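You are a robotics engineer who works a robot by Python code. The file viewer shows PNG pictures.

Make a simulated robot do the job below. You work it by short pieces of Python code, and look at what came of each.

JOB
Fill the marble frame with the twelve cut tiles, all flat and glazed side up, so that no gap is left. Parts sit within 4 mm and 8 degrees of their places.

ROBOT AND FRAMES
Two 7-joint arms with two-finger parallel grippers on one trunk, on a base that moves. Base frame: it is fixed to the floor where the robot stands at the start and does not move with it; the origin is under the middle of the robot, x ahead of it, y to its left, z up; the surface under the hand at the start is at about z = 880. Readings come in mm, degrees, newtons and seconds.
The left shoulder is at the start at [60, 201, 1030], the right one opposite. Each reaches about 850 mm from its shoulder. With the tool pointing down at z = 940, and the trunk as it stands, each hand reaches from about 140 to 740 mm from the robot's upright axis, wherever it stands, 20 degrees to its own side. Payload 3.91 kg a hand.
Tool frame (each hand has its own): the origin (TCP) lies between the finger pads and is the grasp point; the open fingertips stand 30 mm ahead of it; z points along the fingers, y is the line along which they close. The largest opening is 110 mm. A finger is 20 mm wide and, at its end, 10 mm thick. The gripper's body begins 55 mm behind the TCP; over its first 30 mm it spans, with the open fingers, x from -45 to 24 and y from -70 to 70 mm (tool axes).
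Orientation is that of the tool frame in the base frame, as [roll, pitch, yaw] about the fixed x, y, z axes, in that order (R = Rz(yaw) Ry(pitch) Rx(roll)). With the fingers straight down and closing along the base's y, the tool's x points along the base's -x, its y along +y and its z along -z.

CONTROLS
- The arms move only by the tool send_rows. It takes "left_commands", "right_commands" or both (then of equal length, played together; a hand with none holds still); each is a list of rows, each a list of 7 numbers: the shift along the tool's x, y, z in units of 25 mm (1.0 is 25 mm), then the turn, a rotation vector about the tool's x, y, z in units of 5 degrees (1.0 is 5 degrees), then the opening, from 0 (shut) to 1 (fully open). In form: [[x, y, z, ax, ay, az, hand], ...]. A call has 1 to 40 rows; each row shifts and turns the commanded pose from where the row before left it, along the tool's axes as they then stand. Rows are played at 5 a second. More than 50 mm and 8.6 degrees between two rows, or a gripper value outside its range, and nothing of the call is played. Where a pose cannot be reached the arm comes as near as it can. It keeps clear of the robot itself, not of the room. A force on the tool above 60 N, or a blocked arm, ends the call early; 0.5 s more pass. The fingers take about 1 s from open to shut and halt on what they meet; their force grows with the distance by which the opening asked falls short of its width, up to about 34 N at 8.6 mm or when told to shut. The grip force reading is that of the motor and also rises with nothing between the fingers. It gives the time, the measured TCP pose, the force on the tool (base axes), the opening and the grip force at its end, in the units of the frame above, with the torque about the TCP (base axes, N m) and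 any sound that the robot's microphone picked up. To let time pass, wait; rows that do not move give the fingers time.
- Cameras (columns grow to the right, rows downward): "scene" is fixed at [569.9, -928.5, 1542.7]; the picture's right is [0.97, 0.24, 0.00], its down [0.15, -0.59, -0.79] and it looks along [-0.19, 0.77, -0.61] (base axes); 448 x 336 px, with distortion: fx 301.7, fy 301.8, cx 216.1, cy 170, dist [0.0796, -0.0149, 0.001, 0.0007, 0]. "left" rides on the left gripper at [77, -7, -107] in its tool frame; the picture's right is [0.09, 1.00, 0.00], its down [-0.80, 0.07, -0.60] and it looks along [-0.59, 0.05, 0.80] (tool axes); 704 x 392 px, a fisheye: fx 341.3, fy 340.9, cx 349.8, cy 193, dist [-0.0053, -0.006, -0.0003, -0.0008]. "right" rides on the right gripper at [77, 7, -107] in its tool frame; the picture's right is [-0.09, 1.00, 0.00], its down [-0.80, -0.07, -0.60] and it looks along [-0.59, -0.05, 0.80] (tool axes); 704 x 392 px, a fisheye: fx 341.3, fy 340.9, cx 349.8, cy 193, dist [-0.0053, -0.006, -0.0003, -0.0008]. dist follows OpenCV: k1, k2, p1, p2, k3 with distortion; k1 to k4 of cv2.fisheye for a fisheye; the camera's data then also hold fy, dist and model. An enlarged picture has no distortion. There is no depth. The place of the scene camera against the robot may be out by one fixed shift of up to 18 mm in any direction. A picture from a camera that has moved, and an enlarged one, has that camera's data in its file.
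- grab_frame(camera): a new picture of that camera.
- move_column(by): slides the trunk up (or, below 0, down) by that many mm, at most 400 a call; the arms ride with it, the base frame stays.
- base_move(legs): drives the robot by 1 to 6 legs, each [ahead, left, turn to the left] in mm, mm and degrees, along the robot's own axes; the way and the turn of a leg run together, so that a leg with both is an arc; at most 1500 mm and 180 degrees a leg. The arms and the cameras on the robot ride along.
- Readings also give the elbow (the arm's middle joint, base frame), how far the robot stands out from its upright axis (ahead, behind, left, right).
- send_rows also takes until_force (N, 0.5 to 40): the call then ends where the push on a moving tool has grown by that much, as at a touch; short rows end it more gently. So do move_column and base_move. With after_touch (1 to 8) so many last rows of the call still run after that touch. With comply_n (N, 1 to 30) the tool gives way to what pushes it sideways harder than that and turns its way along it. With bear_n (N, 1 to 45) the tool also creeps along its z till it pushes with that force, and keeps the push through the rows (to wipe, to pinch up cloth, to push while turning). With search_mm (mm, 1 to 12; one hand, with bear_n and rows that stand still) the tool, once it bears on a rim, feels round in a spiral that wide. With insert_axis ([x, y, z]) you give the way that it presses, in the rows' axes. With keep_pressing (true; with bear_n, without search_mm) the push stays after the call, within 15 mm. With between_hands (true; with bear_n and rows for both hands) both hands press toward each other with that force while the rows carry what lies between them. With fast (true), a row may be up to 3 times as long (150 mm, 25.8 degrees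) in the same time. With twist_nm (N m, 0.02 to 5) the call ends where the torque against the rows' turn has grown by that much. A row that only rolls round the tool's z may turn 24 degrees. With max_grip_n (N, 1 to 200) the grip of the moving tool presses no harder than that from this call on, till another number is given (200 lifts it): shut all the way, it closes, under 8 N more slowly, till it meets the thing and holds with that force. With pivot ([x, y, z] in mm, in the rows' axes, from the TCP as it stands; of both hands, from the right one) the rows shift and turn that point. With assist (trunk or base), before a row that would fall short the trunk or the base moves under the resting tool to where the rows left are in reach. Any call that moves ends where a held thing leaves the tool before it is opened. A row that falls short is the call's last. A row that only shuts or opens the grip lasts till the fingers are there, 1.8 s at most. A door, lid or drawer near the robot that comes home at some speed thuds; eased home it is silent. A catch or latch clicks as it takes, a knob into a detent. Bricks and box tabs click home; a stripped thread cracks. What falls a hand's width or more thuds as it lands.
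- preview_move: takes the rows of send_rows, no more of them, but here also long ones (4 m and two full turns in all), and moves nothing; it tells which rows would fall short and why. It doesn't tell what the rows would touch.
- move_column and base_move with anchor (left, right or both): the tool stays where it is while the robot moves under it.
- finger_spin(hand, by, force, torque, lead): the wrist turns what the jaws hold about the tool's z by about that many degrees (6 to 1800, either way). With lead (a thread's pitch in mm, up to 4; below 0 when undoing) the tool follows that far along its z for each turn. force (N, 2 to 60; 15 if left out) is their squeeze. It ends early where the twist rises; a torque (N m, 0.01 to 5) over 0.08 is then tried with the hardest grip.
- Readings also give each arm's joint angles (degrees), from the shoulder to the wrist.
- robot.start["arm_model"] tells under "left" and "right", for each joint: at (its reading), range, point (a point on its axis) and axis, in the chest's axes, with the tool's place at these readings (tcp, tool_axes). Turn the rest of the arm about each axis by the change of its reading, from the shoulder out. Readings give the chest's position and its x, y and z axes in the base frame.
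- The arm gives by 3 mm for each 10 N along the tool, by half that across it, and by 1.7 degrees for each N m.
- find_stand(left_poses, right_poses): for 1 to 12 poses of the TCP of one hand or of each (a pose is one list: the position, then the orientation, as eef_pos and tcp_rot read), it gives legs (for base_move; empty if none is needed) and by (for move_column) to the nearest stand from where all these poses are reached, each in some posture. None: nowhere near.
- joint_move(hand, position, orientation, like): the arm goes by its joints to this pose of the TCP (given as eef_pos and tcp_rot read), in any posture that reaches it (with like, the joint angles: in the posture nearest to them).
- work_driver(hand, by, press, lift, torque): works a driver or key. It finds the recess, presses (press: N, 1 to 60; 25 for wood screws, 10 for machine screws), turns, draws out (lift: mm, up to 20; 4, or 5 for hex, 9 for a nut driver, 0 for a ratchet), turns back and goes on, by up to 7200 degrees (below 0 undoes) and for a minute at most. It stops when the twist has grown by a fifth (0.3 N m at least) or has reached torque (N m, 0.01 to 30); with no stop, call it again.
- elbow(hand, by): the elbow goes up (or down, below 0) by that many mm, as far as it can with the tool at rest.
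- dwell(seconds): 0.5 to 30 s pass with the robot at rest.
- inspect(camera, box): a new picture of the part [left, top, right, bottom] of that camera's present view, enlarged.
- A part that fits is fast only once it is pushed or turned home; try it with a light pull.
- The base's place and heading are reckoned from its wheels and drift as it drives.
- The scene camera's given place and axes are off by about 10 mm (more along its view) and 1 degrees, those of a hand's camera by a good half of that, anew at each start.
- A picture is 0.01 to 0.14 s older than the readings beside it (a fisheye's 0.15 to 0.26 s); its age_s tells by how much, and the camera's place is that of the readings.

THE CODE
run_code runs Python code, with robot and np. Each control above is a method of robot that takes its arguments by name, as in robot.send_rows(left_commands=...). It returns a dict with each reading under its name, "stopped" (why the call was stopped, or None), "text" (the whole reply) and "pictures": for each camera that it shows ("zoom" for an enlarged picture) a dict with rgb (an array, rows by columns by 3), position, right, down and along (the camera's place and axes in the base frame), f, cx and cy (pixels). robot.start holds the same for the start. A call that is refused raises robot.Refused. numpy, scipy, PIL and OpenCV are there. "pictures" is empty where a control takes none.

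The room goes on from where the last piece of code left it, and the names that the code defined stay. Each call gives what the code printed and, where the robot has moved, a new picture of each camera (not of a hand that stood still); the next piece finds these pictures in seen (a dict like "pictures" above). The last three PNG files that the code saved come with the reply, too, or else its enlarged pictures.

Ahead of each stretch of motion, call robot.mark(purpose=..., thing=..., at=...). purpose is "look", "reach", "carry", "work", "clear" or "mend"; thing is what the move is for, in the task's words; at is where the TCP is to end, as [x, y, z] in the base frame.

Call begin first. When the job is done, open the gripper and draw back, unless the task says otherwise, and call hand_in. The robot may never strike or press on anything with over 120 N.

Request:
begin()

```text
The code runs in /workdir/runs/start0.
clock: 0.0
left_eef_pos: [377.0, -8.1, 1142.5]
left_tcp_rot: [-180.0, 0.0, -179.9]
left_contact_force: [-0.5, -0.1, 0.2]
left_torque: [0.02, 0.02, 0.0]
left_width: 109.9
left_gripper_force: 0.1
left_joint angles: [-44.8, 24.1, -1.2, 81.2, -13.9, 88.9, 45.7]
left_elbow: [158.4, 211.9, 1352.4]
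right_eef_pos: [395.6, -377.9, 1173.2]
right_tcp_rot: [179.9, -0.2, -180.0]
right_contact_force: [0.8, 0.1, 0.0]
right_torque: [0.01, 0.02, -0.02]
right_width: 109.9
right_gripper_force: 0.1
right_joint angles: [-3.6, 5.1, -12.8, 75.4, -18.7, 96.0, -11.7]
right_elbow: [88.4, -311.2, 1345.3]
trunk travel left (down, up): [-474.0, 116.0]
robot x, y, heading: [1.1, 3.6, 0.1]
stands out: [441.0, 287.0, 298.0, 449.0]
chest position: [1.2, -0.9, 1030.3]
chest axes: [[1.0, 0.0, -0.0014], [0.0, 1.0, 0.0008], [0.0014, -0.0008, 1.0]]
at 0 s; pictures: scene, right, left
```

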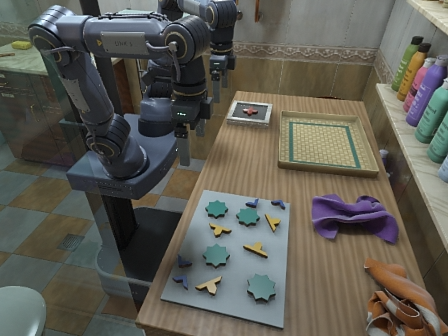

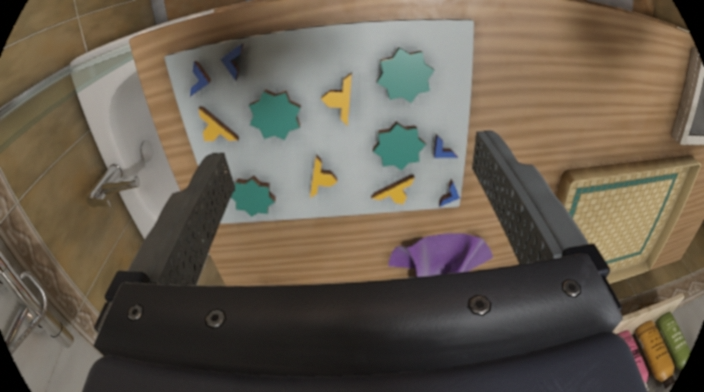

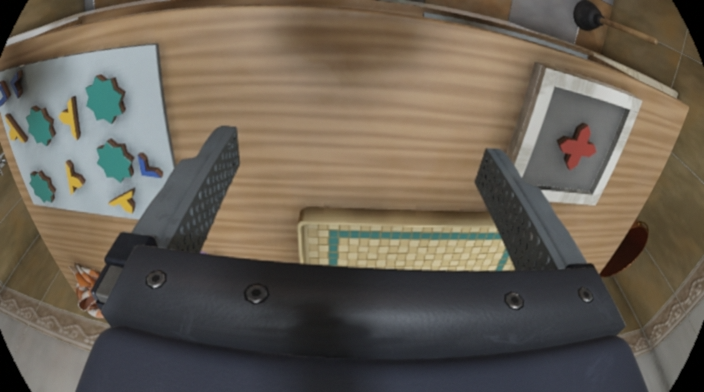

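```python
import numpy as np, cv2
from PIL import Image
print(robot.start.keys())
for k,v in robot.start['pictures'].items():
    print(k,{a:(b if a!='rgb' else b.shape) for a,b in v.items()})
print(robot.start['arm_model'])
r=robot.inspect(camera='scene',box=[215,90,285,140])
print(r['text'])
print({a:(b if a!='rgb' else b.shape) for a,b in r['pictures']['zoom'].items()})
z1=r['pictures']['zoom']
r=robot.inspect(camera='left',box=[500,50,660,220])
z2=r['pictures']['zoom']
print({a:(b if a!='rgb' else b.shape) for a,b in r['pictures']['zoom'].items()})
r=robot.inspect(camera='right',box=[160,10,490,230])
z3=r['pictures']['zoom']
print({a:(b if a!='rgb' else b.shape) for a,b in r['pictures']['zoom'].items()})
```

```text
dict_keys(['stopped', 'text', 'clock', 'left_eef_pos', 'left_tcp_rot', 'left_contact_force', 'left_torque', 'left_width', 'left_gripper_force', 'left_joint angles', 'left_elbow', 'right_eef_pos', 'right_tcp_rot', 'right_contact_force', 'right_torque', 'right_width', 'right_gripper_force', 'right_joint angles', 'right_elbow', 'trunk travel left (down, up)', 'robot x, y, heading', 'stands out', 'chest position', 'chest axes', 'pictures', 'arm_model'])
scene {'position': array([ 569.9, -928.5, 1542.7]), 'right': array([0.9709, 0.2396, 0.    ]), 'down': array([ 0.1454, -0.5891, -0.7949]), 'along': array([-0.1905,  0.7717, -0.6067]), 'f': 301.7, 'cx': 216.1, 'cy': 170.0, 'fy': 301.8, 'dist': array([ 0.0796, -0.0149,  0.001 ,  0.0007,  0.    ]), 'model': 'radial', 'age_s': 0.031, 'rgb': (336, 448, 3)}
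right {'position': array([ 318.9, -371.3, 1280.4]), 'right': array([0.0891, 0.996 , 0.0013]), 'down': array([ 0.8011, -0.0724,  0.5942]), 'along': array([ 0.5919, -0.0519, -0.8043]), 'f': 341.3, 'cx': 349.8, 'cy': 193.0, 'fy': 340.9, 'dist': array([-0.0053, -0.006 , -0.0003, -0.0008]), 'model': 'fisheye', 'age_s': 0.239, 'rgb': (392, 704, 3)}
left {'position': array([ 300.5,  -14.5, 1248.2]), 'right': array([-0.0867,  0.9962,  0.0027]), 'down': array([0.8019, 0.0681, 0.5936]), 'along': array([ 0.5913,  0.0536, -0.8048]), 'f': 341.3, 'cx': 349.8, 'cy': 193.0, 'fy': 340.9, 'dist': array([-0.0053, -0.006 , -0.0003, -0.0008]), 'model': 'fisheye', 'age_s': 0.191, 'rgb': (392, 704, 3)}
{'left': {'at': [-44.84, 24.08, -1.17, 81.17, -13.89, 88.92, 45.71], 'range': [[-129.0, 129.0], [-84.0, 118.0], [-147.0, 147.0], [2.0, 152.0], [-164.0, 164.0], [-115.0, 115.0], [-172.0, 172.0]], 'point': [[58.8, 146.9, -151.0], [58.6, 202.2, 0.1], [87.8, 206.7, 97.1], [155.9, 217.0, 323.5], [225.6, 145.5, 321.8], [373.8, -6.3, 318.2], [373.9, -6.3, 248.2]], 'axis': [[-0.0013, 0.3437, 0.9391], [0.7054, 0.6659, -0.2427], [-0.288, -0.0436, -0.9567], [0.692, 0.681, -0.2394], [-0.6983, 0.7156, 0.0171], [0.7157, 0.6984, 0.0007], [-0.0017, 0.0008, 1.0]], 'slides': [False, False, False, False, False, False, False], 'tcp': [374.1, -6.4, 113.2], 'tool_axes': [[-1.0, -0.0001, -0.0017], [-0.0001, 1.0, -0.0008], [0.0017, -0.0008, -1.0]]}, 'right': {'at': [-3.62, 5.12, -12.82, 75.37, -18.75, 95.98, -11.68], 'range': [[-129.0, 129.0], [-84.0, 118.0], [-147.0, 147.0], [2.0, 152.0], [-164.0, 164.0], [-115.0, 115.0], [-172.0, 172.0]], 'point': [[58.8, -145.5, -150.8], [58.6, -200.6, 0.5], [67.5, -234.6, 95.6], [88.2, -314.0, 317.5], [185.4, -334.1, 328.1], [392.0, -376.9, 350.6], [392.2, -376.9, 280.6]], 'axis':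 [[0.0013, 0.3421, -0.9397], [-0.0636, 0.9378, 0.3414], [0.0877, -0.3355, 0.938], [0.1586, 0.9343, 0.3193], [0.9737, -0.2016, 0.1062], [0.2028, 0.9792, -0.0003], [0.0018, -0.0006, -1.0]], 'slides': [False, False, False, False, False, False, False], 'tcp': [392.4, -377.0, 145.6], 'tool_axes': [[-1.0, 0.0003, -0.0018], [0.0003, 1.0, -0.0007], [0.0018, -0.0006, -1.0]]}}
6.43 times; it has an f, cx and cy of its own
{'position': array([ 569.9, -928.5, 1542.7]), 'right': array([0.9709, 0.2396, 0.    ]), 'down': array([ 0.1454, -0.5891, -0.7949]), 'along': array([-0.1905,  0.7717, -0.6067]), 'f': 1939.3, 'cx': 7.1, 'cy': 518.3, 'age_s': 0.031, 'rgb': (333, 448, 3)}
{'position': array([ 300.5,  -14.5, 1248.2]), 'right': array([-0.0867,  0.9962,  0.0027]), 'down': array([0.8019, 0.0681, 0.5936]), 'along': array([ 0.5913,  0.0536, -0.8048]), 'f': 713.7, 'cx': -337.5, 'cy': 551.3, 'age_s': 0.191, 'rgb': (704, 704, 3)}
{'position': array([ 318.9, -371.3, 1280.4]), 'right': array([0.0891, 0.996 , 0.0013]), 'down': array([ 0.8011, -0.0724,  0.5942]), 'along': array([ 0.5919, -0.0519, -0.8043]), 'f': 588.0, 'cx': 416.0, 'cy': 516.7, 'age_s': 0.239, 'rgb': (704, 704, 3)}
at 0 s; pictures: 002_zoom.png, 003_zoom.png, 004_zoom.png
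```

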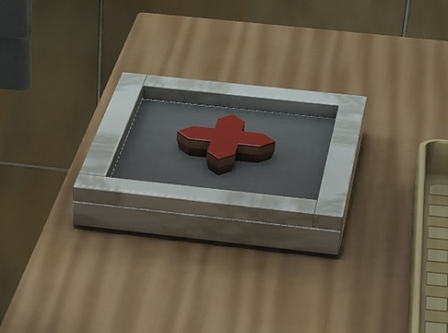

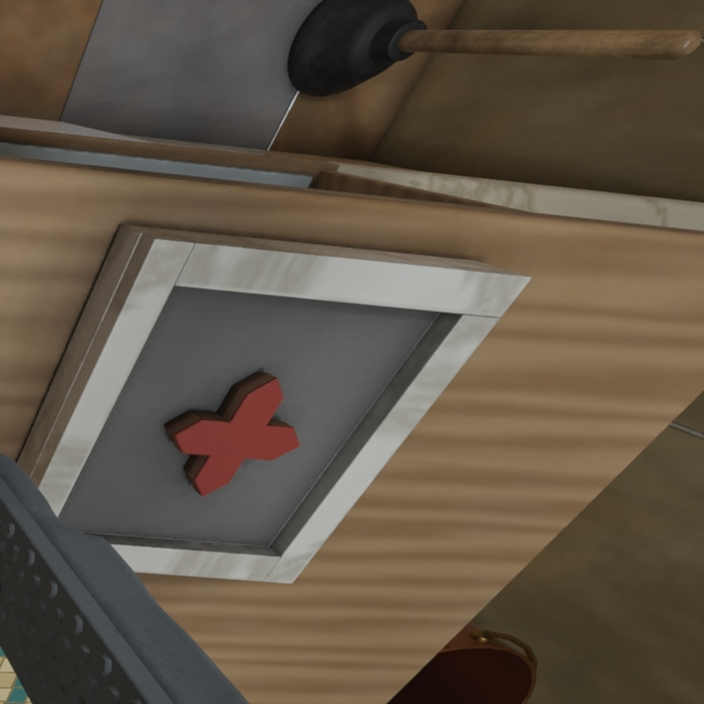

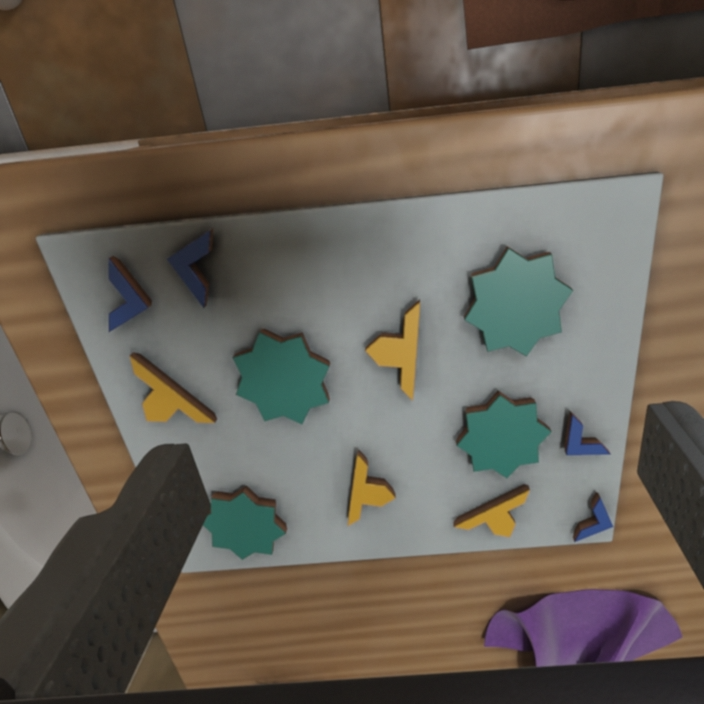

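```python
from scipy.spatial.transform import Rotation as Rot
from scipy.optimize import least_squares
import pickle, os
def camR(p): return np.array([p['right'],p['down'],p['along']]).T
def ray(p,u,v):
    if p.get('model')=='fisheye':
        K=np.array([[p['f'],0,p['cx']],[0,p['fy'],p['cy']],[0,0,1]])
        xy=cv2.fisheye.undistortPoints(np.array([[[u,v]]],float),K,np.array(p['dist']))[0,0]
    elif p.get('model')=='radial':
        K=np.array([[p['f'],0,p['cx']],[0,p['fy'],p['cy']],[0,0,1]])
        xy=cv2.undistortPoints(np.array([[[u,v]]],float),K,np.array(p['dist']))[0,0]
    else: xy=[(u-p['cx'])/p['f'],(v-p['cy'])/p['f']]
    d=camR(p)@np.array([xy[0],xy[1],1.]); return d/np.linalg.norm(d)
def onz(p,u,v,z):
    d=ray(p,u,v); o=np.array(p['position']); return o+d*(z-o[2])/d[2]
def tri(obs):
    A=np.zeros((3,3));b=np.zeros(3)
    for p,u,v in obs:
        d=ray(p,u,v);M=np.eye(3)-np.outer(d,d);A+=M;b+=M@p['position']
    X=np.linalg.solve(A,b)
    return X,[np.linalg.norm(np.cross(X-p['position'],ray(p,u,v))).round(1) for p,u,v in obs]
np.set_printoptions(precision=2,suppress=True,linewidth=160)
for a,b in [((74,187),(155,238)),((123,72),(531,277)),((366,96),(293,583))]:
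    print(tri([(z1,*a),(z2,*b)]))
for uv in [(177,286),(462,314),(281,557),(200,495),(298,443),(277,378),(174,438)]:
    print(onz(z2,*uv,910))
for uv in [(37,238),(662,174),(612,541),(518,303),(502,436),(282,378),(245,525),(120,295),(190,270),(170,395),(400,350),(365,490),(495,512),(580,440),(598,520)]:
    print(onz(z3,*uv,895))
S0={}
def zoom(cam,box):
    return robot.inspect(camera=cam,box=[int(round(b)) for b in box])['pictures']['zoom']
S0['L_frame']=zoom('left',[520,80,640,200])
S0['L_tiles']=zoom('left',[50,60,180,220])
S0['S_tiles']=zoom('scene',[155,185,305,330])
```

```text
(array([345.72, 179.42, 953.29]), [np.float64(5.0), np.float64(5.0)])
(array([346.93, 316.97, 971.33]), [np.float64(1.7), np.float64(1.7)])
(array([511.15, 342.74, 955.84]), [np.float64(3.2), np.float64(3.2)])
[376.73 232.15 910.  ]
[377.52 373.72 910.  ]
[522.05 374.47 910.  ]
[484.71 303.35 910.  ]
[449.21 338.04 910.  ]
[415.52 305.19 910.  ]
[452.   270.79 910.  ]
[ 373.78 -605.2   895.  ]
[ 373.28 -234.91  895.  ]
[ 642.68 -234.26  895.  ]
[ 438.37 -315.69  895.  ]
[ 534.3  -326.17  895.  ]
[ 474.99 -478.1   895.  ]
[ 598.31 -537.1   895.  ]
[ 410.66 -568.3   895.  ]
[ 399.9  -519.13  895.  ]
[ 480.41 -559.72  895.  ]
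[ 462.46 -394.47  895.  ]
[ 572.84 -433.88  895.  ]
[ 603.57 -331.99  895.  ]
[ 542.88 -268.4   895.  ]
[ 619.29 -248.07  895.  ]
at 0 s; pictures: 005_zoom.png, 006_zoom.png, 007_zoom.png
```

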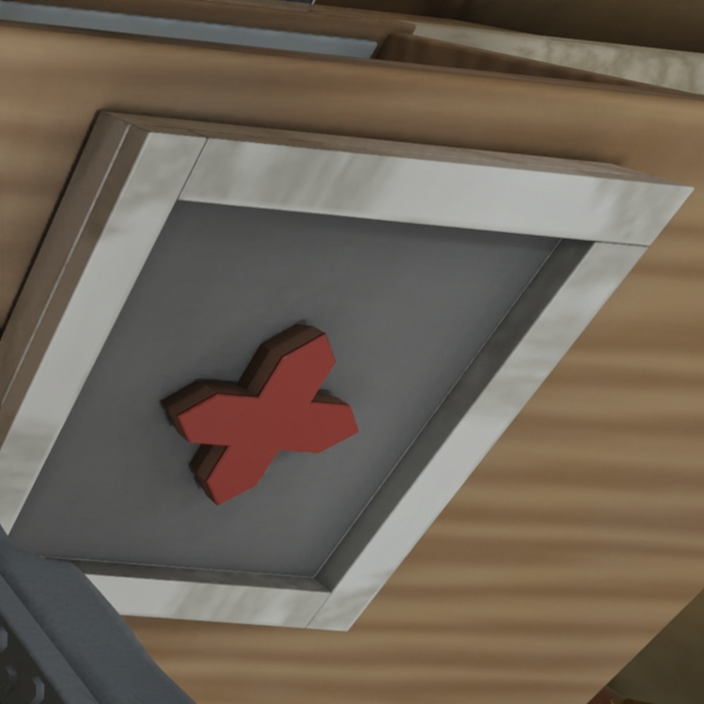

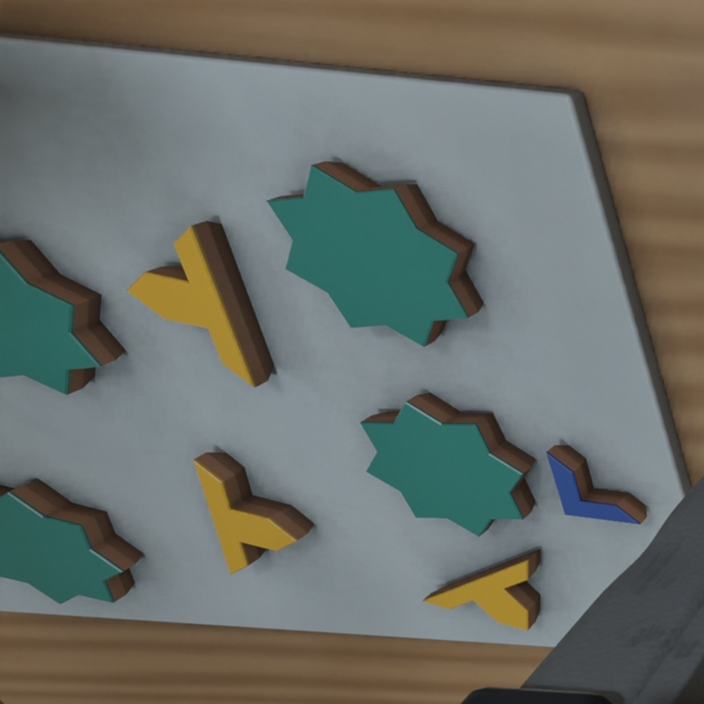

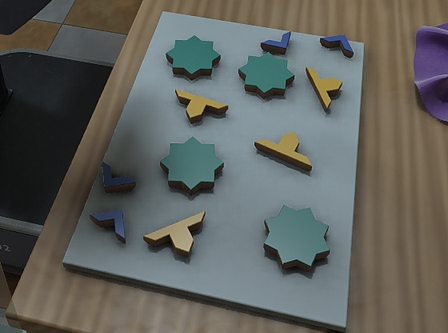

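```python
a=zoom('left',[95,130,170,200]); S0['L_a']=a
b=zoom('scene',[168,250,226,298]); S0['S_b']=b
c=zoom('left',[552,120,602,172]); S0['L_c']=c
L=S0['L_tiles']
for (u1,v1),(u2,v2) in [((575,93),(662,174)),((127,290),(365,350)),((255,387),(412,401)),((567,514),(568,455)),((642,523),(609,454)),((548,453),(571,417)),((232,574),(349,525)),((424,601),(455,528))]:
    print(tri([(L,u1,v1),(z3,u2,v2)]))
```

```text
(array([ 373.63, -231.47,  884.92]), [np.float64(1.1), np.float64(1.1)])
(array([ 455.99, -416.93,  903.7 ]), [np.float64(1.1), np.float64(1.1)])
(array([ 495.11, -389.55,  903.36]), [np.float64(1.2), np.float64(1.2)])
(array([ 548.14, -279.04,  904.69]), [np.float64(0.8), np.float64(0.8)])
(array([ 552.16, -247.99,  901.7 ]), [np.float64(0.6), np.float64(0.6)])
(array([ 517.65, -278.5 ,  902.75]), [np.float64(1.3), np.float64(1.3)])
(array([ 596.42, -449.49,  906.19]), [np.float64(1.0), np.float64(1.0)])
(array([ 606.87, -365.41,  905.74]), [np.float64(1.4), np.float64(1.4)])
at 0 s; pictures: 008_zoom.png, 009_zoom.png, 010_zoom.png
```

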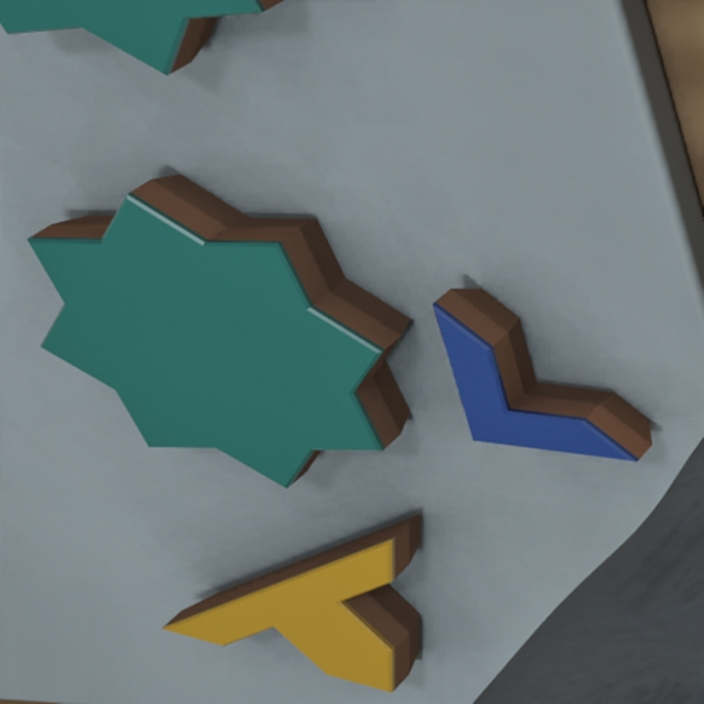

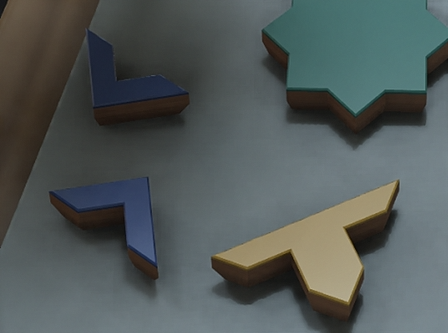

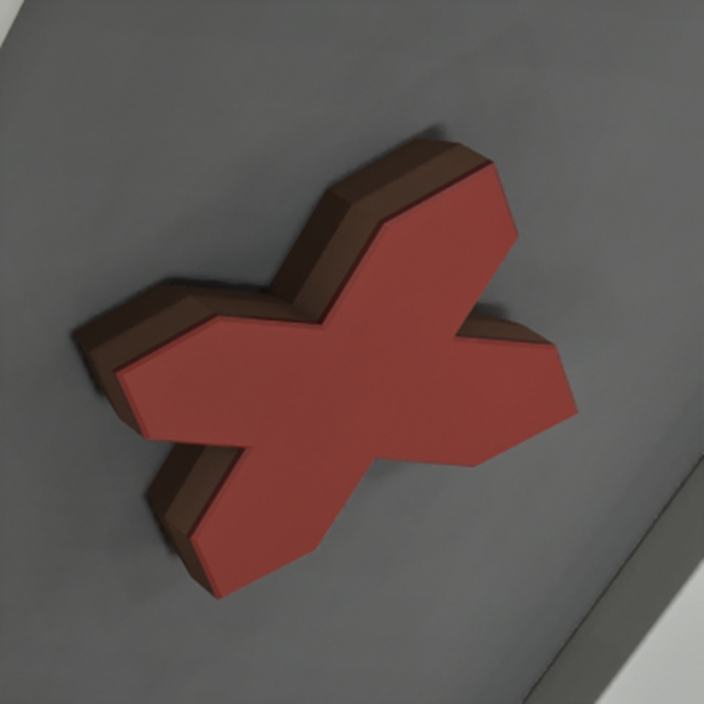

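```python
b=zoom('scene',[40,150,220,336]); S0['S_base']=b
g=zoom('scene',[155,90,225,175]); S0['S_grip']=g
for uv in [(0,168),(700,90)]: print('edge',onz(z3,*uv,880))
for uv in [(0,160),(700,232)]: print('edge',onz(z2,*uv,880))
poses=[[598,-537,925,180,0,180],[410,-568,925,180,0,180],[480,-560,925,180,0,180],[619,-248,925,180,0,180],[515,370,935,180,0,180],[385,370,935,180,0,180],[515,240,935,180,0,180]]
r=robot.find_stand(right_poses=poses);print(r)
f=zoom('right',[150,120,270,240]); S0['R_f1']=f
```

```text
edge [ 337.51 -618.13  880.  ]
edge [ 336.28 -215.11  880.  ]
edge [336.58 144.44 880.  ]
edge [337.27 493.48 880.  ]
{'stopped': None, 'text': 'legs: [[0.0, -75.0, 0.0], [0.0, 0.0, 60.0]]\nby: 100.0', 'legs': [[0.0, -75.0, 0.0], [0.0, 0.0, 60.0]], 'by': 100.0, 'pictures': {}}
at 0 s; pictures: scene, 011_zoom.png, 012_zoom.png, 014_zoom.png
```

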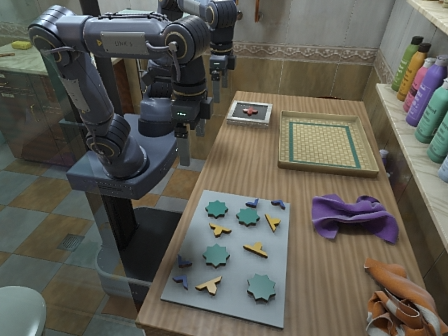

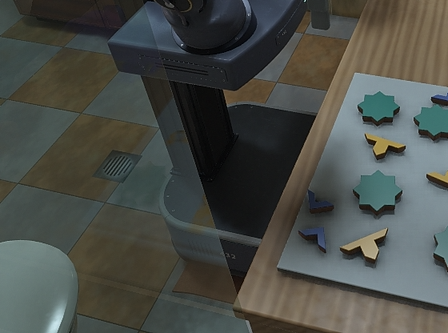

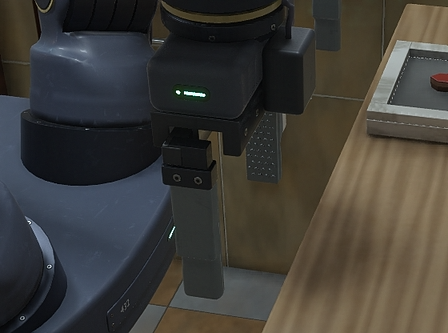

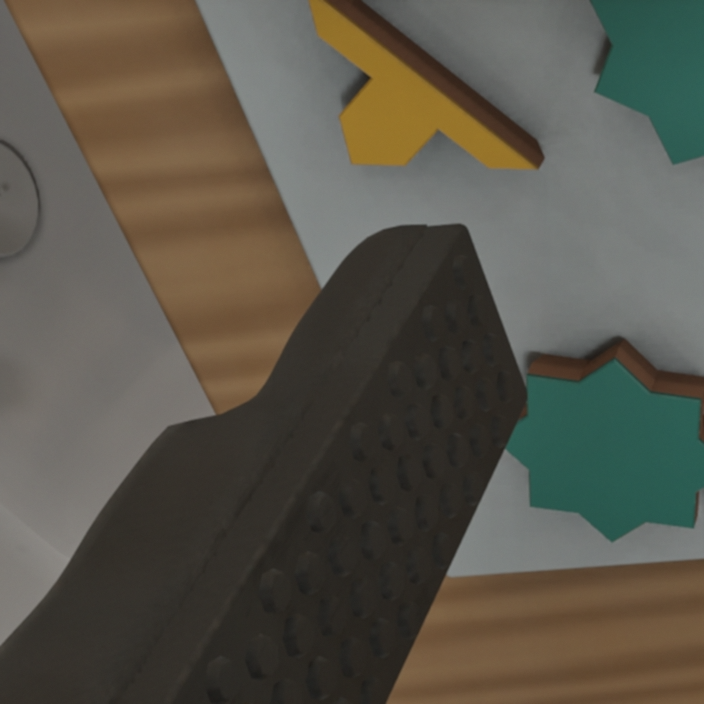

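```python
a=zoom('right',[0,0,240,200]); S0['R_glass']=a
b=zoom('scene',[0,0,200,150]); S0['S_g1']=b
c=zoom('scene',[60,190,254,336]); S0['S_g2']=c
```

```text
at 0 s; pictures: 016_zoom.png, 017_zoom.png, 018_zoom.png
```

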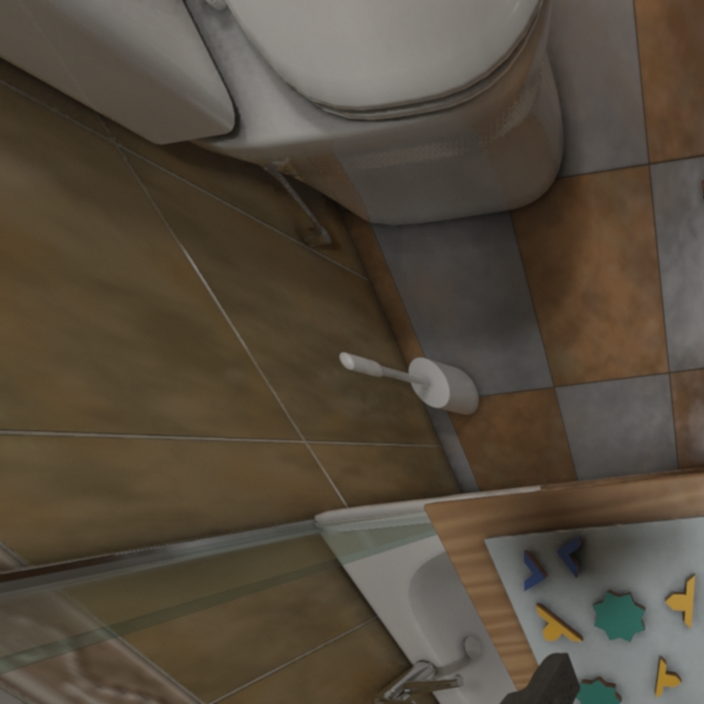

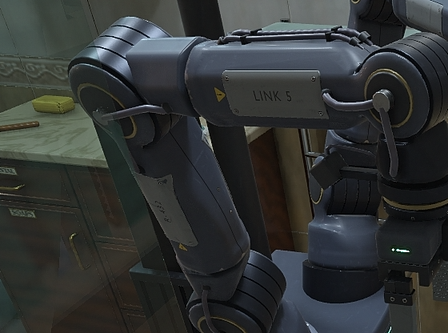

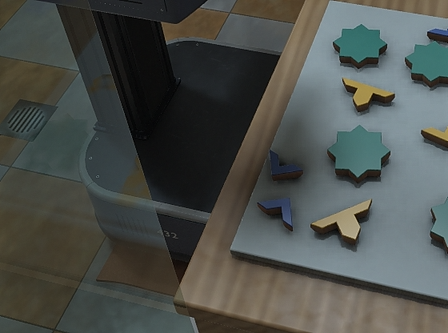

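```python
def onx(p,u,v,x):
    d=ray(p,u,v); o=np.array(p['position']); return o+d*(x-o[0])/d[0]
c=S0['S_g2']
for x in (340,360,380,400):
    print(x,onx(c,100,0,x),onx(c,178,290,x))
a=S0['R_glass']
for uv in [(0,672),(433,533),(0,655),(0,578),(317,519)]:
    d=ray(a,*uv); print(uv,d,np.degrees(np.arctan2(d[1],d[0])))
print(onz(a,425,506,880),onz(c,175,300,880))
for z in (200,250,300):
    print(z,[onz(c,*uv,z) for uv in [(208,222),(130,208),(82,175),(95,130),(170,40),(215,38),(278,52)]])
sc=robot.start['pictures']['scene']
for uv in [(280,110),(358,115),(378,172),(279,162),(312,198),(398,230),(365,262)]: print(uv,onz(sc,*uv,900))
```

```text
340 [ 340.   -652.35 1261.05] [ 340.   -661.63  930.64]
360 [ 360.   -676.37 1285.55] [ 360.   -684.85  983.89]
380 [ 380.   -700.39 1310.05] [ 380.   -708.06 1037.13]
400 [ 400.   -724.42 1334.55] [ 400.   -731.28 1090.38]
(0, 672) [ 0.15 -0.92 -0.36] -80.912937861187
(433, 533) [ 0.09 -0.59 -0.8 ] -81.37579230238991
(0, 655) [ 0.13 -0.92 -0.37] -81.98085297846505
(0, 578) [ 0.05 -0.9  -0.43] -86.92581293540262
(317, 519) [ 0.04 -0.72 -0.69] -87.2026507887774
[ 337.99 -662.49  880.  ] [ 322.42 -649.05  880.  ]
200 [array([  63.33, -194.61,  200.  ]), array([-111.52, -203.91,  200.  ]), array([-255.58, -154.72,  200.  ]), array([-293.23,  -35.84,  200.  ]), array([-256.02,  285.17,  200.  ]), array([-140.78,  321.56,  200.  ]), array([ 42.77, 312.23, 200.  ])]
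250 [array([  82.19, -221.94,  250.  ]), array([ -86.15, -230.89,  250.  ]), array([-224.84, -183.54,  250.  ]), array([-261.09,  -69.08,  250.  ]), array([-225.27,  239.98,  250.  ]), array([-114.32,  275.01,  250.  ]), array([ 62.4 , 266.03, 250.  ])]
300 [array([ 101.06, -249.27,  300.  ]), array([ -60.77, -257.88,  300.  ]), array([-194.1 , -212.35,  300.  ]), array([-228.95, -102.32,  300.  ]), array([-194.51,  194.78,  300.  ]), array([-87.85, 228.46, 300.  ]), array([ 82.03, 219.82, 300.  ])]
(280, 110) [548.51 413.08 900.  ]
(358, 115) [890.29 438.71 900.  ]
(378, 172) [906.39  10.74 900.  ]
(279, 162) [577.91  -9.95 900.  ]
(312, 198) [ 691.53 -178.62  900.  ]
(398, 230) [ 913.25 -253.26  900.  ]
(365, 262) [ 813.83 -385.54  900.  ]
at 0 s; pictures: none, as the robot has not moved
```

```python
a=zoom('left',[130,0,570,60]); S0['L_base']=a
b=zoom('left',[500,0,700,150]); S0['L_side']=b
c=zoom('right',[250,0,600,40]); S0['R_base']=c
```

```text
at 0 s; pictures: 019_zoom.png, 020_zoom.png, 021_zoom.png
```

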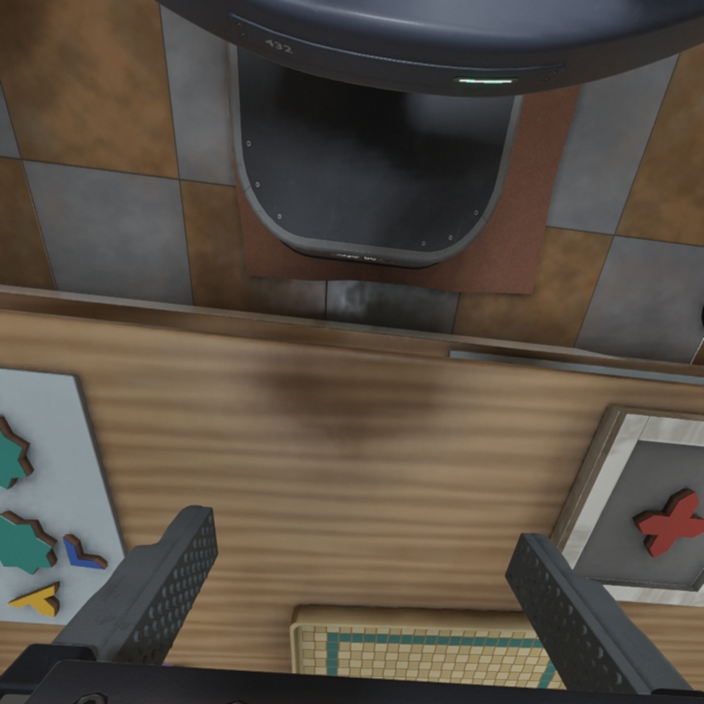

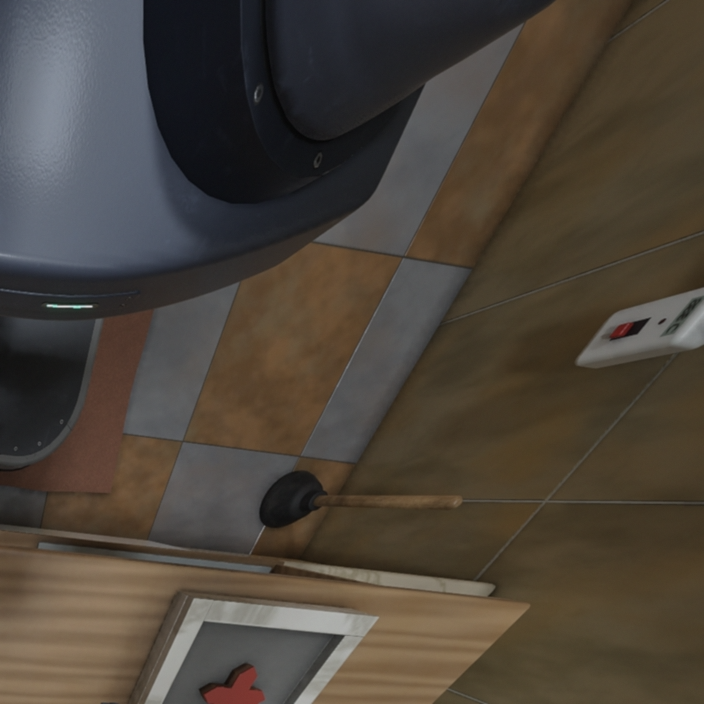

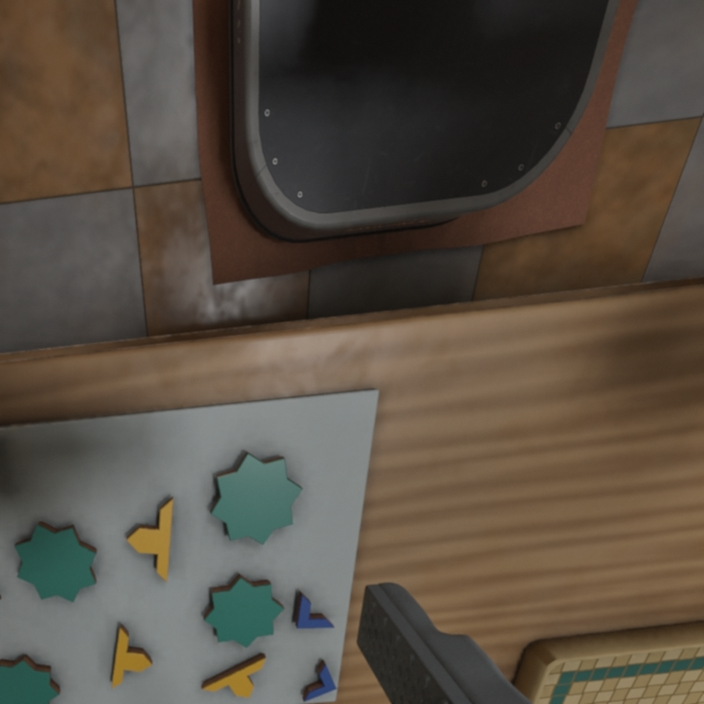

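```python
a=S0['L_base'];c=S0['R_base']
for u,v in [((248,143),(267,112)),((279,216),(300,194)),((423,243),(484,184)),((476,212),(557,125))]:
    print(tri([(a,*u),(c,*v)]))
for uv in [(232,110),(240,180),(265,225),(300,249),(360,261),(420,264),(470,245),(500,195),(520,110)]: print(uv,onz(a,*uv,290))
for uv in [(0,286),(200,305),(450,334),(700,364)]: print('tub',uv,onz(a,*uv,560))
for uv in [(160,3),(250,55),(350,85),(450,95),(600,82),(700,42)]: print('chest',uv,onz(a,*uv,790))
b=S0['L_side']
print('plunger',onz(b,290,500,30),'wall',onz(b,360,462,0),onz(b,470,270,0))
```

```text
(array([ 102.76, -210.3 ,  222.95]), [np.float64(1.8), np.float64(1.8)])
(array([ 192.81, -157.96,  224.92]), [np.float64(1.7), np.float64(1.7)])
(array([206.92, 119.92, 224.57]), [np.float64(2.1), np.float64(2.1)])
(array([152.69, 212.62, 215.55]), [np.float64(2.8), np.float64(2.8)])
(232, 110) [  83.66 -220.19  290.  ]
(240, 180) [ 161.78 -213.72  290.  ]
(265, 225) [ 215.3  -173.81  290.  ]
(300, 249) [ 242.64 -111.36  290.  ]
(360, 261) [250.03  -0.25 290.  ]
(420, 264) [244.63 111.56 290.  ]
(470, 245) [210.12 197.37 290.  ]
(500, 195) [141.23 231.79 290.  ]
(520, 110) [ 43.86 233.66 290.  ]
tub (0, 286) [ 333.48 -493.    560.  ]
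tub (200, 305) [ 331.33 -223.17  560.  ]
tub (450, 334) [334.79 134.47 560.  ]
tub (700, 364) [339.8  521.06 560.  ]
chest (160, 3) [ 152.25 -157.55  790.  ]
chest (250, 55) [169.34 -97.66 790.  ]
chest (350, 85) [176.88 -25.04 790.  ]
chest (450, 95) [175.15  49.65 790.  ]
chest (600, 82) [159.36 158.36 790.  ]
chest (700, 42) [135.56 220.88 790.  ]
plunger [233.41 942.25  30.  ] wall [ 134.43 1102.48    0.  ] [-192.5  1090.98    0.  ]
at 0 s; pictures: none, as the robot has not moved
```

```python
lib=r'''
import numpy as np, cv2
from scipy.spatial.transform import Rotation as Rot
from scipy.optimize import least_squares
from scipy.ndimage import map_coordinates, gaussian_filter
from PIL import Image
k1=1-np.sqrt(.5); k2=np.sqrt(.5)
def ideal(kind,R):
    if kind=='star':
        P=[((R if i%2==0 else R*k2/np.cos(np.pi/8))*np.cos(i*np.pi/8),(R if i%2==0 else R*k2/np.cos(np.pi/8))*np.sin(i*np.pi/8)) for i in range(16)]
        return np.array(P)
    if kind=='cross':
        q=np.array([(1,0),(k2,k1),(k1,k1),(k1,k2)]);P=[]
        for i in range(4): P+=list(q@rot2(90*i).T)
        return np.array(P)*R
    if kind=='half':   # back along y, stem to +x
        return R*np.array([(0,-1),(k1,-k2),(k1,-k1),(k2,-k1),(1,0),(k2,k1),(k1,k1),(k1,k2),(0,1)])
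    if kind=='corner': # legs along +x and +y
        return R*np.array([(0,0),(1,0),(k2,k1),(k1,k1),(k1,k2),(0,1)])
def rot2(d):
    c,s=np.cos(np.radians(d)),np.sin(np.radians(d)); return np.array([[c,-s],[s,c]])
def inset(P,g):
    e=np.roll(P,-1,0)-P; e/=np.linalg.norm(e,axis=1)[:,None]
    n=np.c_[-e[:,1],e[:,0]]; n0=np.roll(n,1,0)
    return P+g*(n+n0)/(1+(n*n0).sum(1))[:,None]
def shape(kind,R,g): return inset(ideal(kind,R),g)
def place(P,pose): return P@rot2(pose[2]).T+np.array(pose[:2])
def sdist(Q,P):
    A=P;B=np.roll(P,-1,0);e=B-A
    t=np.clip(((Q[:,None]-A)*e).sum(2)/(e*e).sum(1),0,1)
    D=Q[:,None]-(A+t[...,None]*e); d=np.linalg.norm(D,axis=2).min(1)
    y=Q[:,1:2];x=Q[:,0:1]
    with np.errstate(all='ignore'):
        cr=((A[:,1]>y)!=(B[:,1]>y))&(x<A[:,0]+(y-A[:,1])*e[:,0]/e[:,1])
    return np.where(cr.sum(1)%2==1,-d,d)
def camR(p): return np.array([p['right'],p['down'],p['along']]).T
def proj(p,X):
    c=(np.atleast_2d(X)-p['position'])@camR(p)
    if p.get('model')=='fisheye':
        r=np.hypot(c[:,0],c[:,1]);th=np.arctan2(r,c[:,2]);k=p['dist']
        td=th*(1+k[0]*th**2+k[1]*th**4+k[2]*th**6+k[3]*th**8)
        return np.c_[p['cx']+p['f']*td*c[:,0]/r,p['cy']+p['fy']*td*c[:,1]/r]
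    if p.get('model')=='radial':
        K=np.array([[p['f'],0,p['cx']],[0,p['fy'],p['cy']],[0,0,1]])
        return cv2.projectPoints(c,np.zeros(3),np.zeros(3),K,np.array(p['dist']))[0][:,0]
    return np.c_[p['cx']+p['f']*c[:,0]/c[:,2],p['cy']+p['f']*c[:,1]/c[:,2]]
def back(p,UV,z):
    UV=np.atleast_2d(np.array(UV,float))
    d=np.c_[(UV[:,0]-p['cx'])/p['f'],(UV[:,1]-p['cy'])/p['f'],np.ones(len(UV))]@camR(p).T
    o=np.array(p['position']); return o+d*((z-o[2])/d[:,2])[:,None]
def cmask(rgb,kind):
    hsv=cv2.cvtColor(cv2.GaussianBlur(rgb,(0,0),0.8),cv2.COLOR_RGB2HSV).astype(int);h,s,v=hsv[...,0],hsv[...,1],hsv[...,2]
    if kind=='star': m=(h>68)&(h<95)&(s>70)&(v>45)
    if kind=='half': m=(h>16)&(h<30)&(s>110)&(v>95)
    if kind=='corner': m=(h>105)&(h<125)&(s>85)&(v>30)
    if kind=='cross': m=((h<6)|(h>172))&(s>100)&(v>60)
    return cv2.morphologyEx(m.astype(np.uint8),cv2.MORPH_OPEN,np.ones((2,2),np.uint8))
def blob(p,kind,xy,z):
    m=cmask(p['rgb'],kind);cs,_=cv2.findContours(m,cv2.RETR_EXTERNAL,cv2.CHAIN_APPROX_NONE)
    cs=[c[:,0].astype(float) for c in cs if cv2.contourArea(c)>150]
    Qs=[back(p,c,z)[:,:2] for c in cs]
    return min(Qs,key=lambda Q:np.linalg.norm(Q.mean(0)-xy))
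def coarse(Q,kind,R,g,free=False):
    P=shape(kind,R,g);Q=Q[::max(1,len(Q)//200)];best=None
    for th in (range(0,45,15) if kind=='star' else range(0,90,30) if kind=='cross' else range(0,360,30)):
        o=Q.mean(0)-rot2(th)@P.mean(0)
        s=least_squares(lambda x:sdist(Q,place(P,x)),[*o,th],loss='soft_l1',f_scale=.5,max_nfev=30)
        if best is None or s.cost<best.cost: best=s
    if free: best=least_squares(lambda x:sdist(Q,place(shape(kind,x[3],x[4]),x)),[*best.x,R,g],loss='soft_l1',f_scale=.3)
    return best.x,np.sqrt(np.mean(best.fun**2))
def draw(img,p,P,z,col=(255,255,0),closed=True):
    X=np.c_[P,np.full(len(P),z)] if P.shape[1]==2 else P
    uv=proj(p,X); cv2.polylines(img,[np.round(uv*16).astype(np.int32)],closed,col,1,cv2.LINE_AA,4)
def save(img,name): Image.fromarray(img).save(name)
'''
open('lib.py','w').write(lib); exec(lib)
def zoom_at(cam,full,X,rad):
    X=np.array(X,float)
    pts=np.array([X+[rad*np.cos(t),rad*np.sin(t),0] for t in np.linspace(0,2*np.pi,16)])
    uv=proj(full,pts);H,W=full['rgb'].shape[:2]
    lo=np.maximum(uv.min(0),0);hi=np.minimum(uv.max(0),[W,H])
    return zoom(cam,[lo[0],lo[1],hi[0],hi[1]])
T0={'s1':('star',436,-317),'s2':('star',531,-327),'s3':('star',472,-476),'s4':('star',593,-534),
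    'c1':('corner',409,-565),'c2':('corner',398,-516),'c3':('corner',539,-270),'c4':('corner',614,-250),
    'h1':('half',478,-556),'h2':('half',460,-394),'h3':('half',568,-433),'h4':('half',598,-333)}
fr=robot.start['pictures']['right'];tiles={};ims=[]
for n,(k,x,y) in T0.items():
    p=zoom_at('right',fr,[x,y,900],48 if k!='corner' else 36);S0['R_'+n]=p
    Q=blob(p,k,[x,y],902);xx,e=coarse(Q,k,35,.7,True);print(n,xx,round(e,2))
    x2,e=coarse(Q,k,35,.7);tiles[n]=[k,x2]
    im=p['rgb'].copy();draw(im,p,place(shape(k,xx[3],xx[4]),xx),902);ims.append(cv2.resize(im,(352,352),interpolation=cv2.INTER_AREA))
save(np.vstack([np.hstack(ims[i:i+4]) for i in (0,4,8)]),'fit.png')
p=S0['L_c'];Q=blob(p,'cross',[450,304],910);print(coarse(Q,'cross',35,.7,True))
```

```text
s1 [ 438.35 -316.55    9.99  164.62   92.41] 4.25
s2 [ 532.78 -325.78   49.24   33.07   -1.19] 0.08
s3 [ 474.15 -476.63   11.75   38.17    2.33] 0.07
s4 [ 595.76 -536.67   29.53   43.67    6.16] 0.42
c1 [ 418.7  -549.13  202.73   36.02    0.85] 0.06
c2 [ 390.78 -529.21  383.51   35.75    0.95] 0.13
c3 [ 551.48 -280.04   86.05   35.36    0.67] 0.07
c4 [ 622.29 -236.31  203.68   35.31    0.61] 0.08
h1 [ 474.08 -551.98  308.05   35.93    0.68] 0.07
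h2 [ 463.69 -382.71  260.86   36.02    0.77] 0.07
h3 [ 568.83 -443.57   74.71   36.21    0.79] 0.1
h4 [ 594.36 -336.19   26.9    35.71    0.68] 0.09
(array([450.52, 305.13,  89.9 ,  36.08,   0.63]), np.float64(0.09895908865974712))
at 0 s; pictures: fit.png
```

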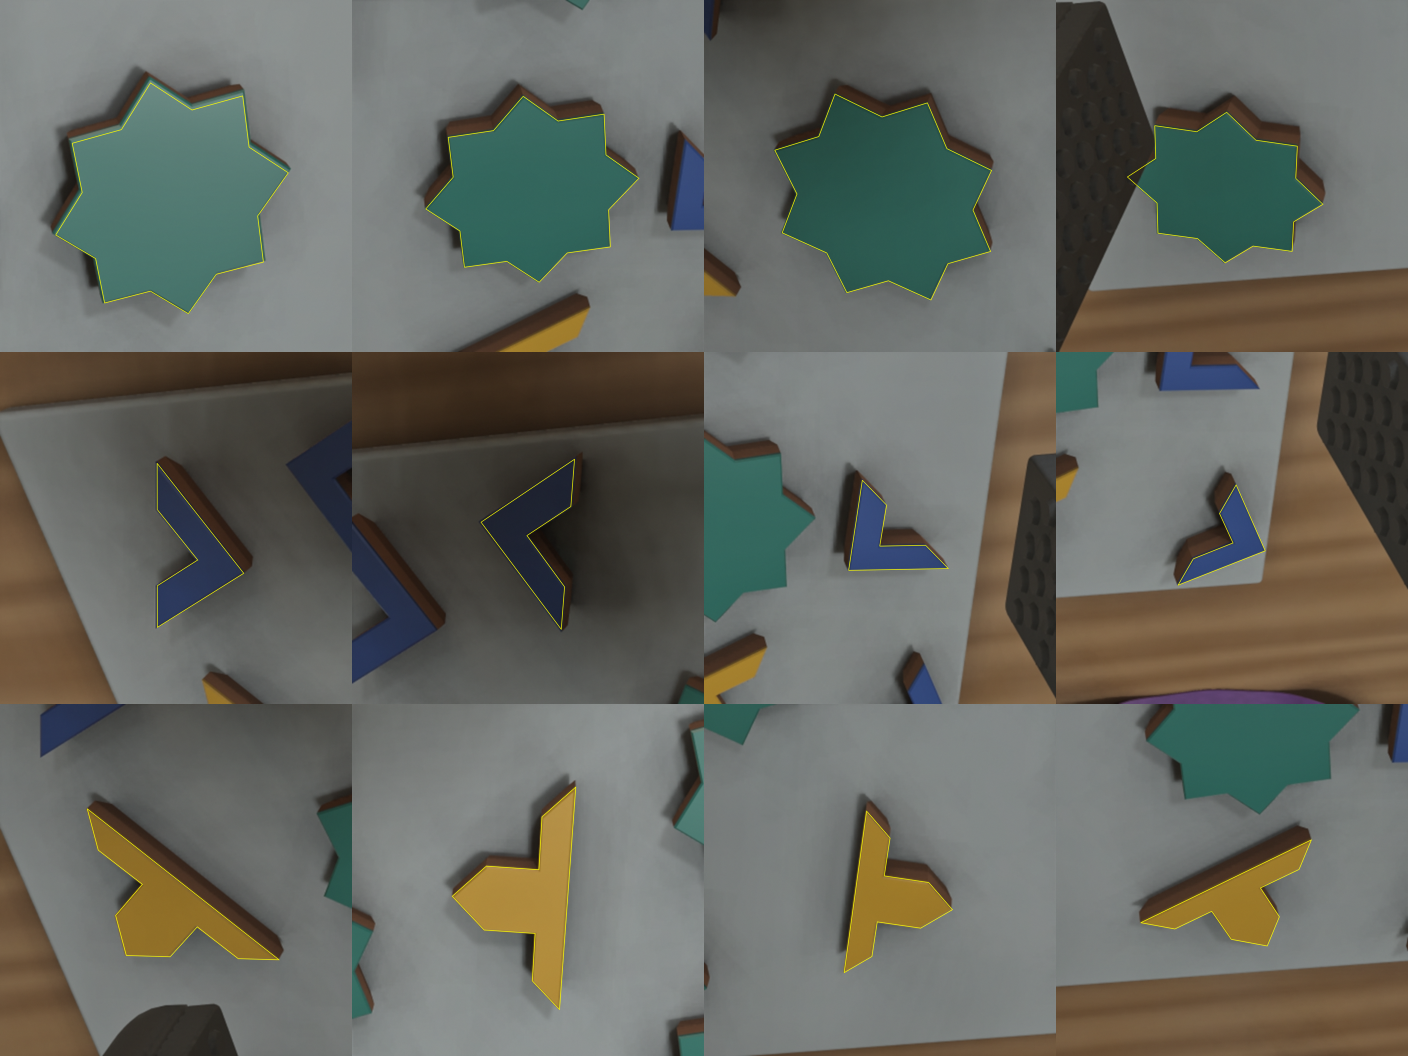

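```python
RR,GG=36.0,0.6
for n,(k,x,y) in T0.items():
    Q=blob(S0['R_'+n],k,[x,y],902);tiles[n]=[k,coarse(Q,k,RR,GG)[0]];print(n,tiles[n][1])
AM=robot.start['arm_model']
def fk(h,q):
    m=AM[h];Rm=np.eye(3);t=np.zeros(3);pts=[]
    for i in range(7):
        p=np.array(m['point'][i]);ax=np.array(m['axis'][i]);ax=ax/np.linalg.norm(ax)
        pts.append(Rm@p+t)
        Ri=Rot.from_rotvec(ax*np.radians(q[i]-m['at'][i])).as_matrix()
        t=Rm@(p-Ri@p)+t;Rm=Rm@Ri
    return Rm@np.array(m['tcp'])+t,Rm@np.array(m['tool_axes']).T,np.array(pts)
def Rdown(psi): # psi=0: start orientation (camera toward -x)
    return Rot.from_euler('xyz',[180,0,180+psi],degrees=True).as_matrix()
def Rz(d): return Rot.from_euler('z',d,degrees=True).as_matrix()
def ik(h,pos,Rm,stand,q0=None):
    C=Rz(stand[2]);o=np.array([stand[0],stand[1],stand[3]])
    p=C.T@(np.array(pos)-o);Rt=C.T@Rm;rg=np.array(AM[h]['range']);q0=np.array(AM[h]['at'] if q0 is None else q0)
    def f(q):
        a,b,_=fk(h,q);return np.r_[a-p,200*Rot.from_matrix(b@Rt.T).as_rotvec(),0.01*(q-q0)*[1,1,2,1,2,1,.3]]
    s=least_squares(f,q0,bounds=(rg[:,0],rg[:,1]),max_nfev=60)
    return s.x,np.linalg.norm(s.fun[:6]),fk(h,s.x)[2]@C.T+o
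pts=[[596,-537],[405,-565],[480,-560],[615,-250],[515,370],[385,370],[438,-316]]
for st in [(55,100,0,1130),(30,40,20,1130),(10,20,30,1130),(5,0,40,1130),(0,0,45,1130),(0,-75,60,1130)]:
    sh=Rz(st[2])@[58.6,-200.6,0]+[st[0],st[1],st[3]]
    print(st,sh,[round(np.linalg.norm(np.r_[p,1135]-sh)) for p in pts])
st=(0,0,45,1130)
for p in pts:
    q,e,P=ik('right',[*p,930],Rdown(0),st);print(p,q.round(),round(e,1),P[3].round())
```

```text
s1 [ 438.41 -316.74   10.54]
s2 [ 532.79 -325.78    4.24]
s3 [ 474.16 -476.63   11.75]
s4 [ 595.77 -536.67  -15.45]
c1 [ 418.73 -549.13  202.73]
c2 [ 390.7  -529.31  383.54]
c3 [ 551.58 -280.16   86.06]
c4 [ 622.33 -236.1   203.69]
h1 [ 474.07 -551.97  308.06]
h2 [ 463.7  -382.73  260.85]
h3 [ 568.86 -443.51   74.71]
h4 [ 594.28 -336.2    26.89]
(55, 100, 0, 1130) [ 113.6 -100.6 1130. ] [651, 548, 588, 523, 619, 543, 389]
(30, 40, 20, 1130) [ 153.68 -128.46 1130.  ] [602, 504, 541, 477, 616, 550, 341]
(10, 20, 30, 1130) [ 161.05 -124.42 1130.  ] [600, 504, 540, 471, 608, 543, 337]
(5, 0, 40, 1130) [ 178.83 -116.   1130.  ] [593, 503, 537, 456, 591, 528, 327]
(0, 0, 45, 1130) [ 183.28 -100.41 1130.  ] [601, 515, 547, 457, 576, 512, 334]
(0, -75, 60, 1130) [ 203.02 -124.55 1130.  ] [570, 485, 516, 431, 585, 527, 303]
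[596, -537] [ 91.  48.  -3.  45.   3.  67. -48.] 0.0 [ 403. -324. 1257.]
[405, -565] [107.  35.  -6.  75.  13.  52. -73.] 0.0 [ 332. -331. 1328.]
[480, -560] [100.  39.  -5.  65.   9.  57. -62.] 0.0 [ 359. -329. 1307.]
[615, -250] [ 54.  29. -12.  91.  -5.  43. -16.] 0.0 [ 410. -193. 1363.]
[515, 370] [-12.  67.  -7.  55. -15.  62.  62.] 0.0 [ 385.  126. 1280.]
[385, 370] [-24.  61.  -6.  76. -17.  52.  77.] 0.0 [ 332.  130. 1328.]
[438, -316] [ 71.  14. -15. 118.   5.  28. -44.] 0.0 [ 334. -214. 1411.]
at 0 s; pictures: none, as the robot has not moved
```

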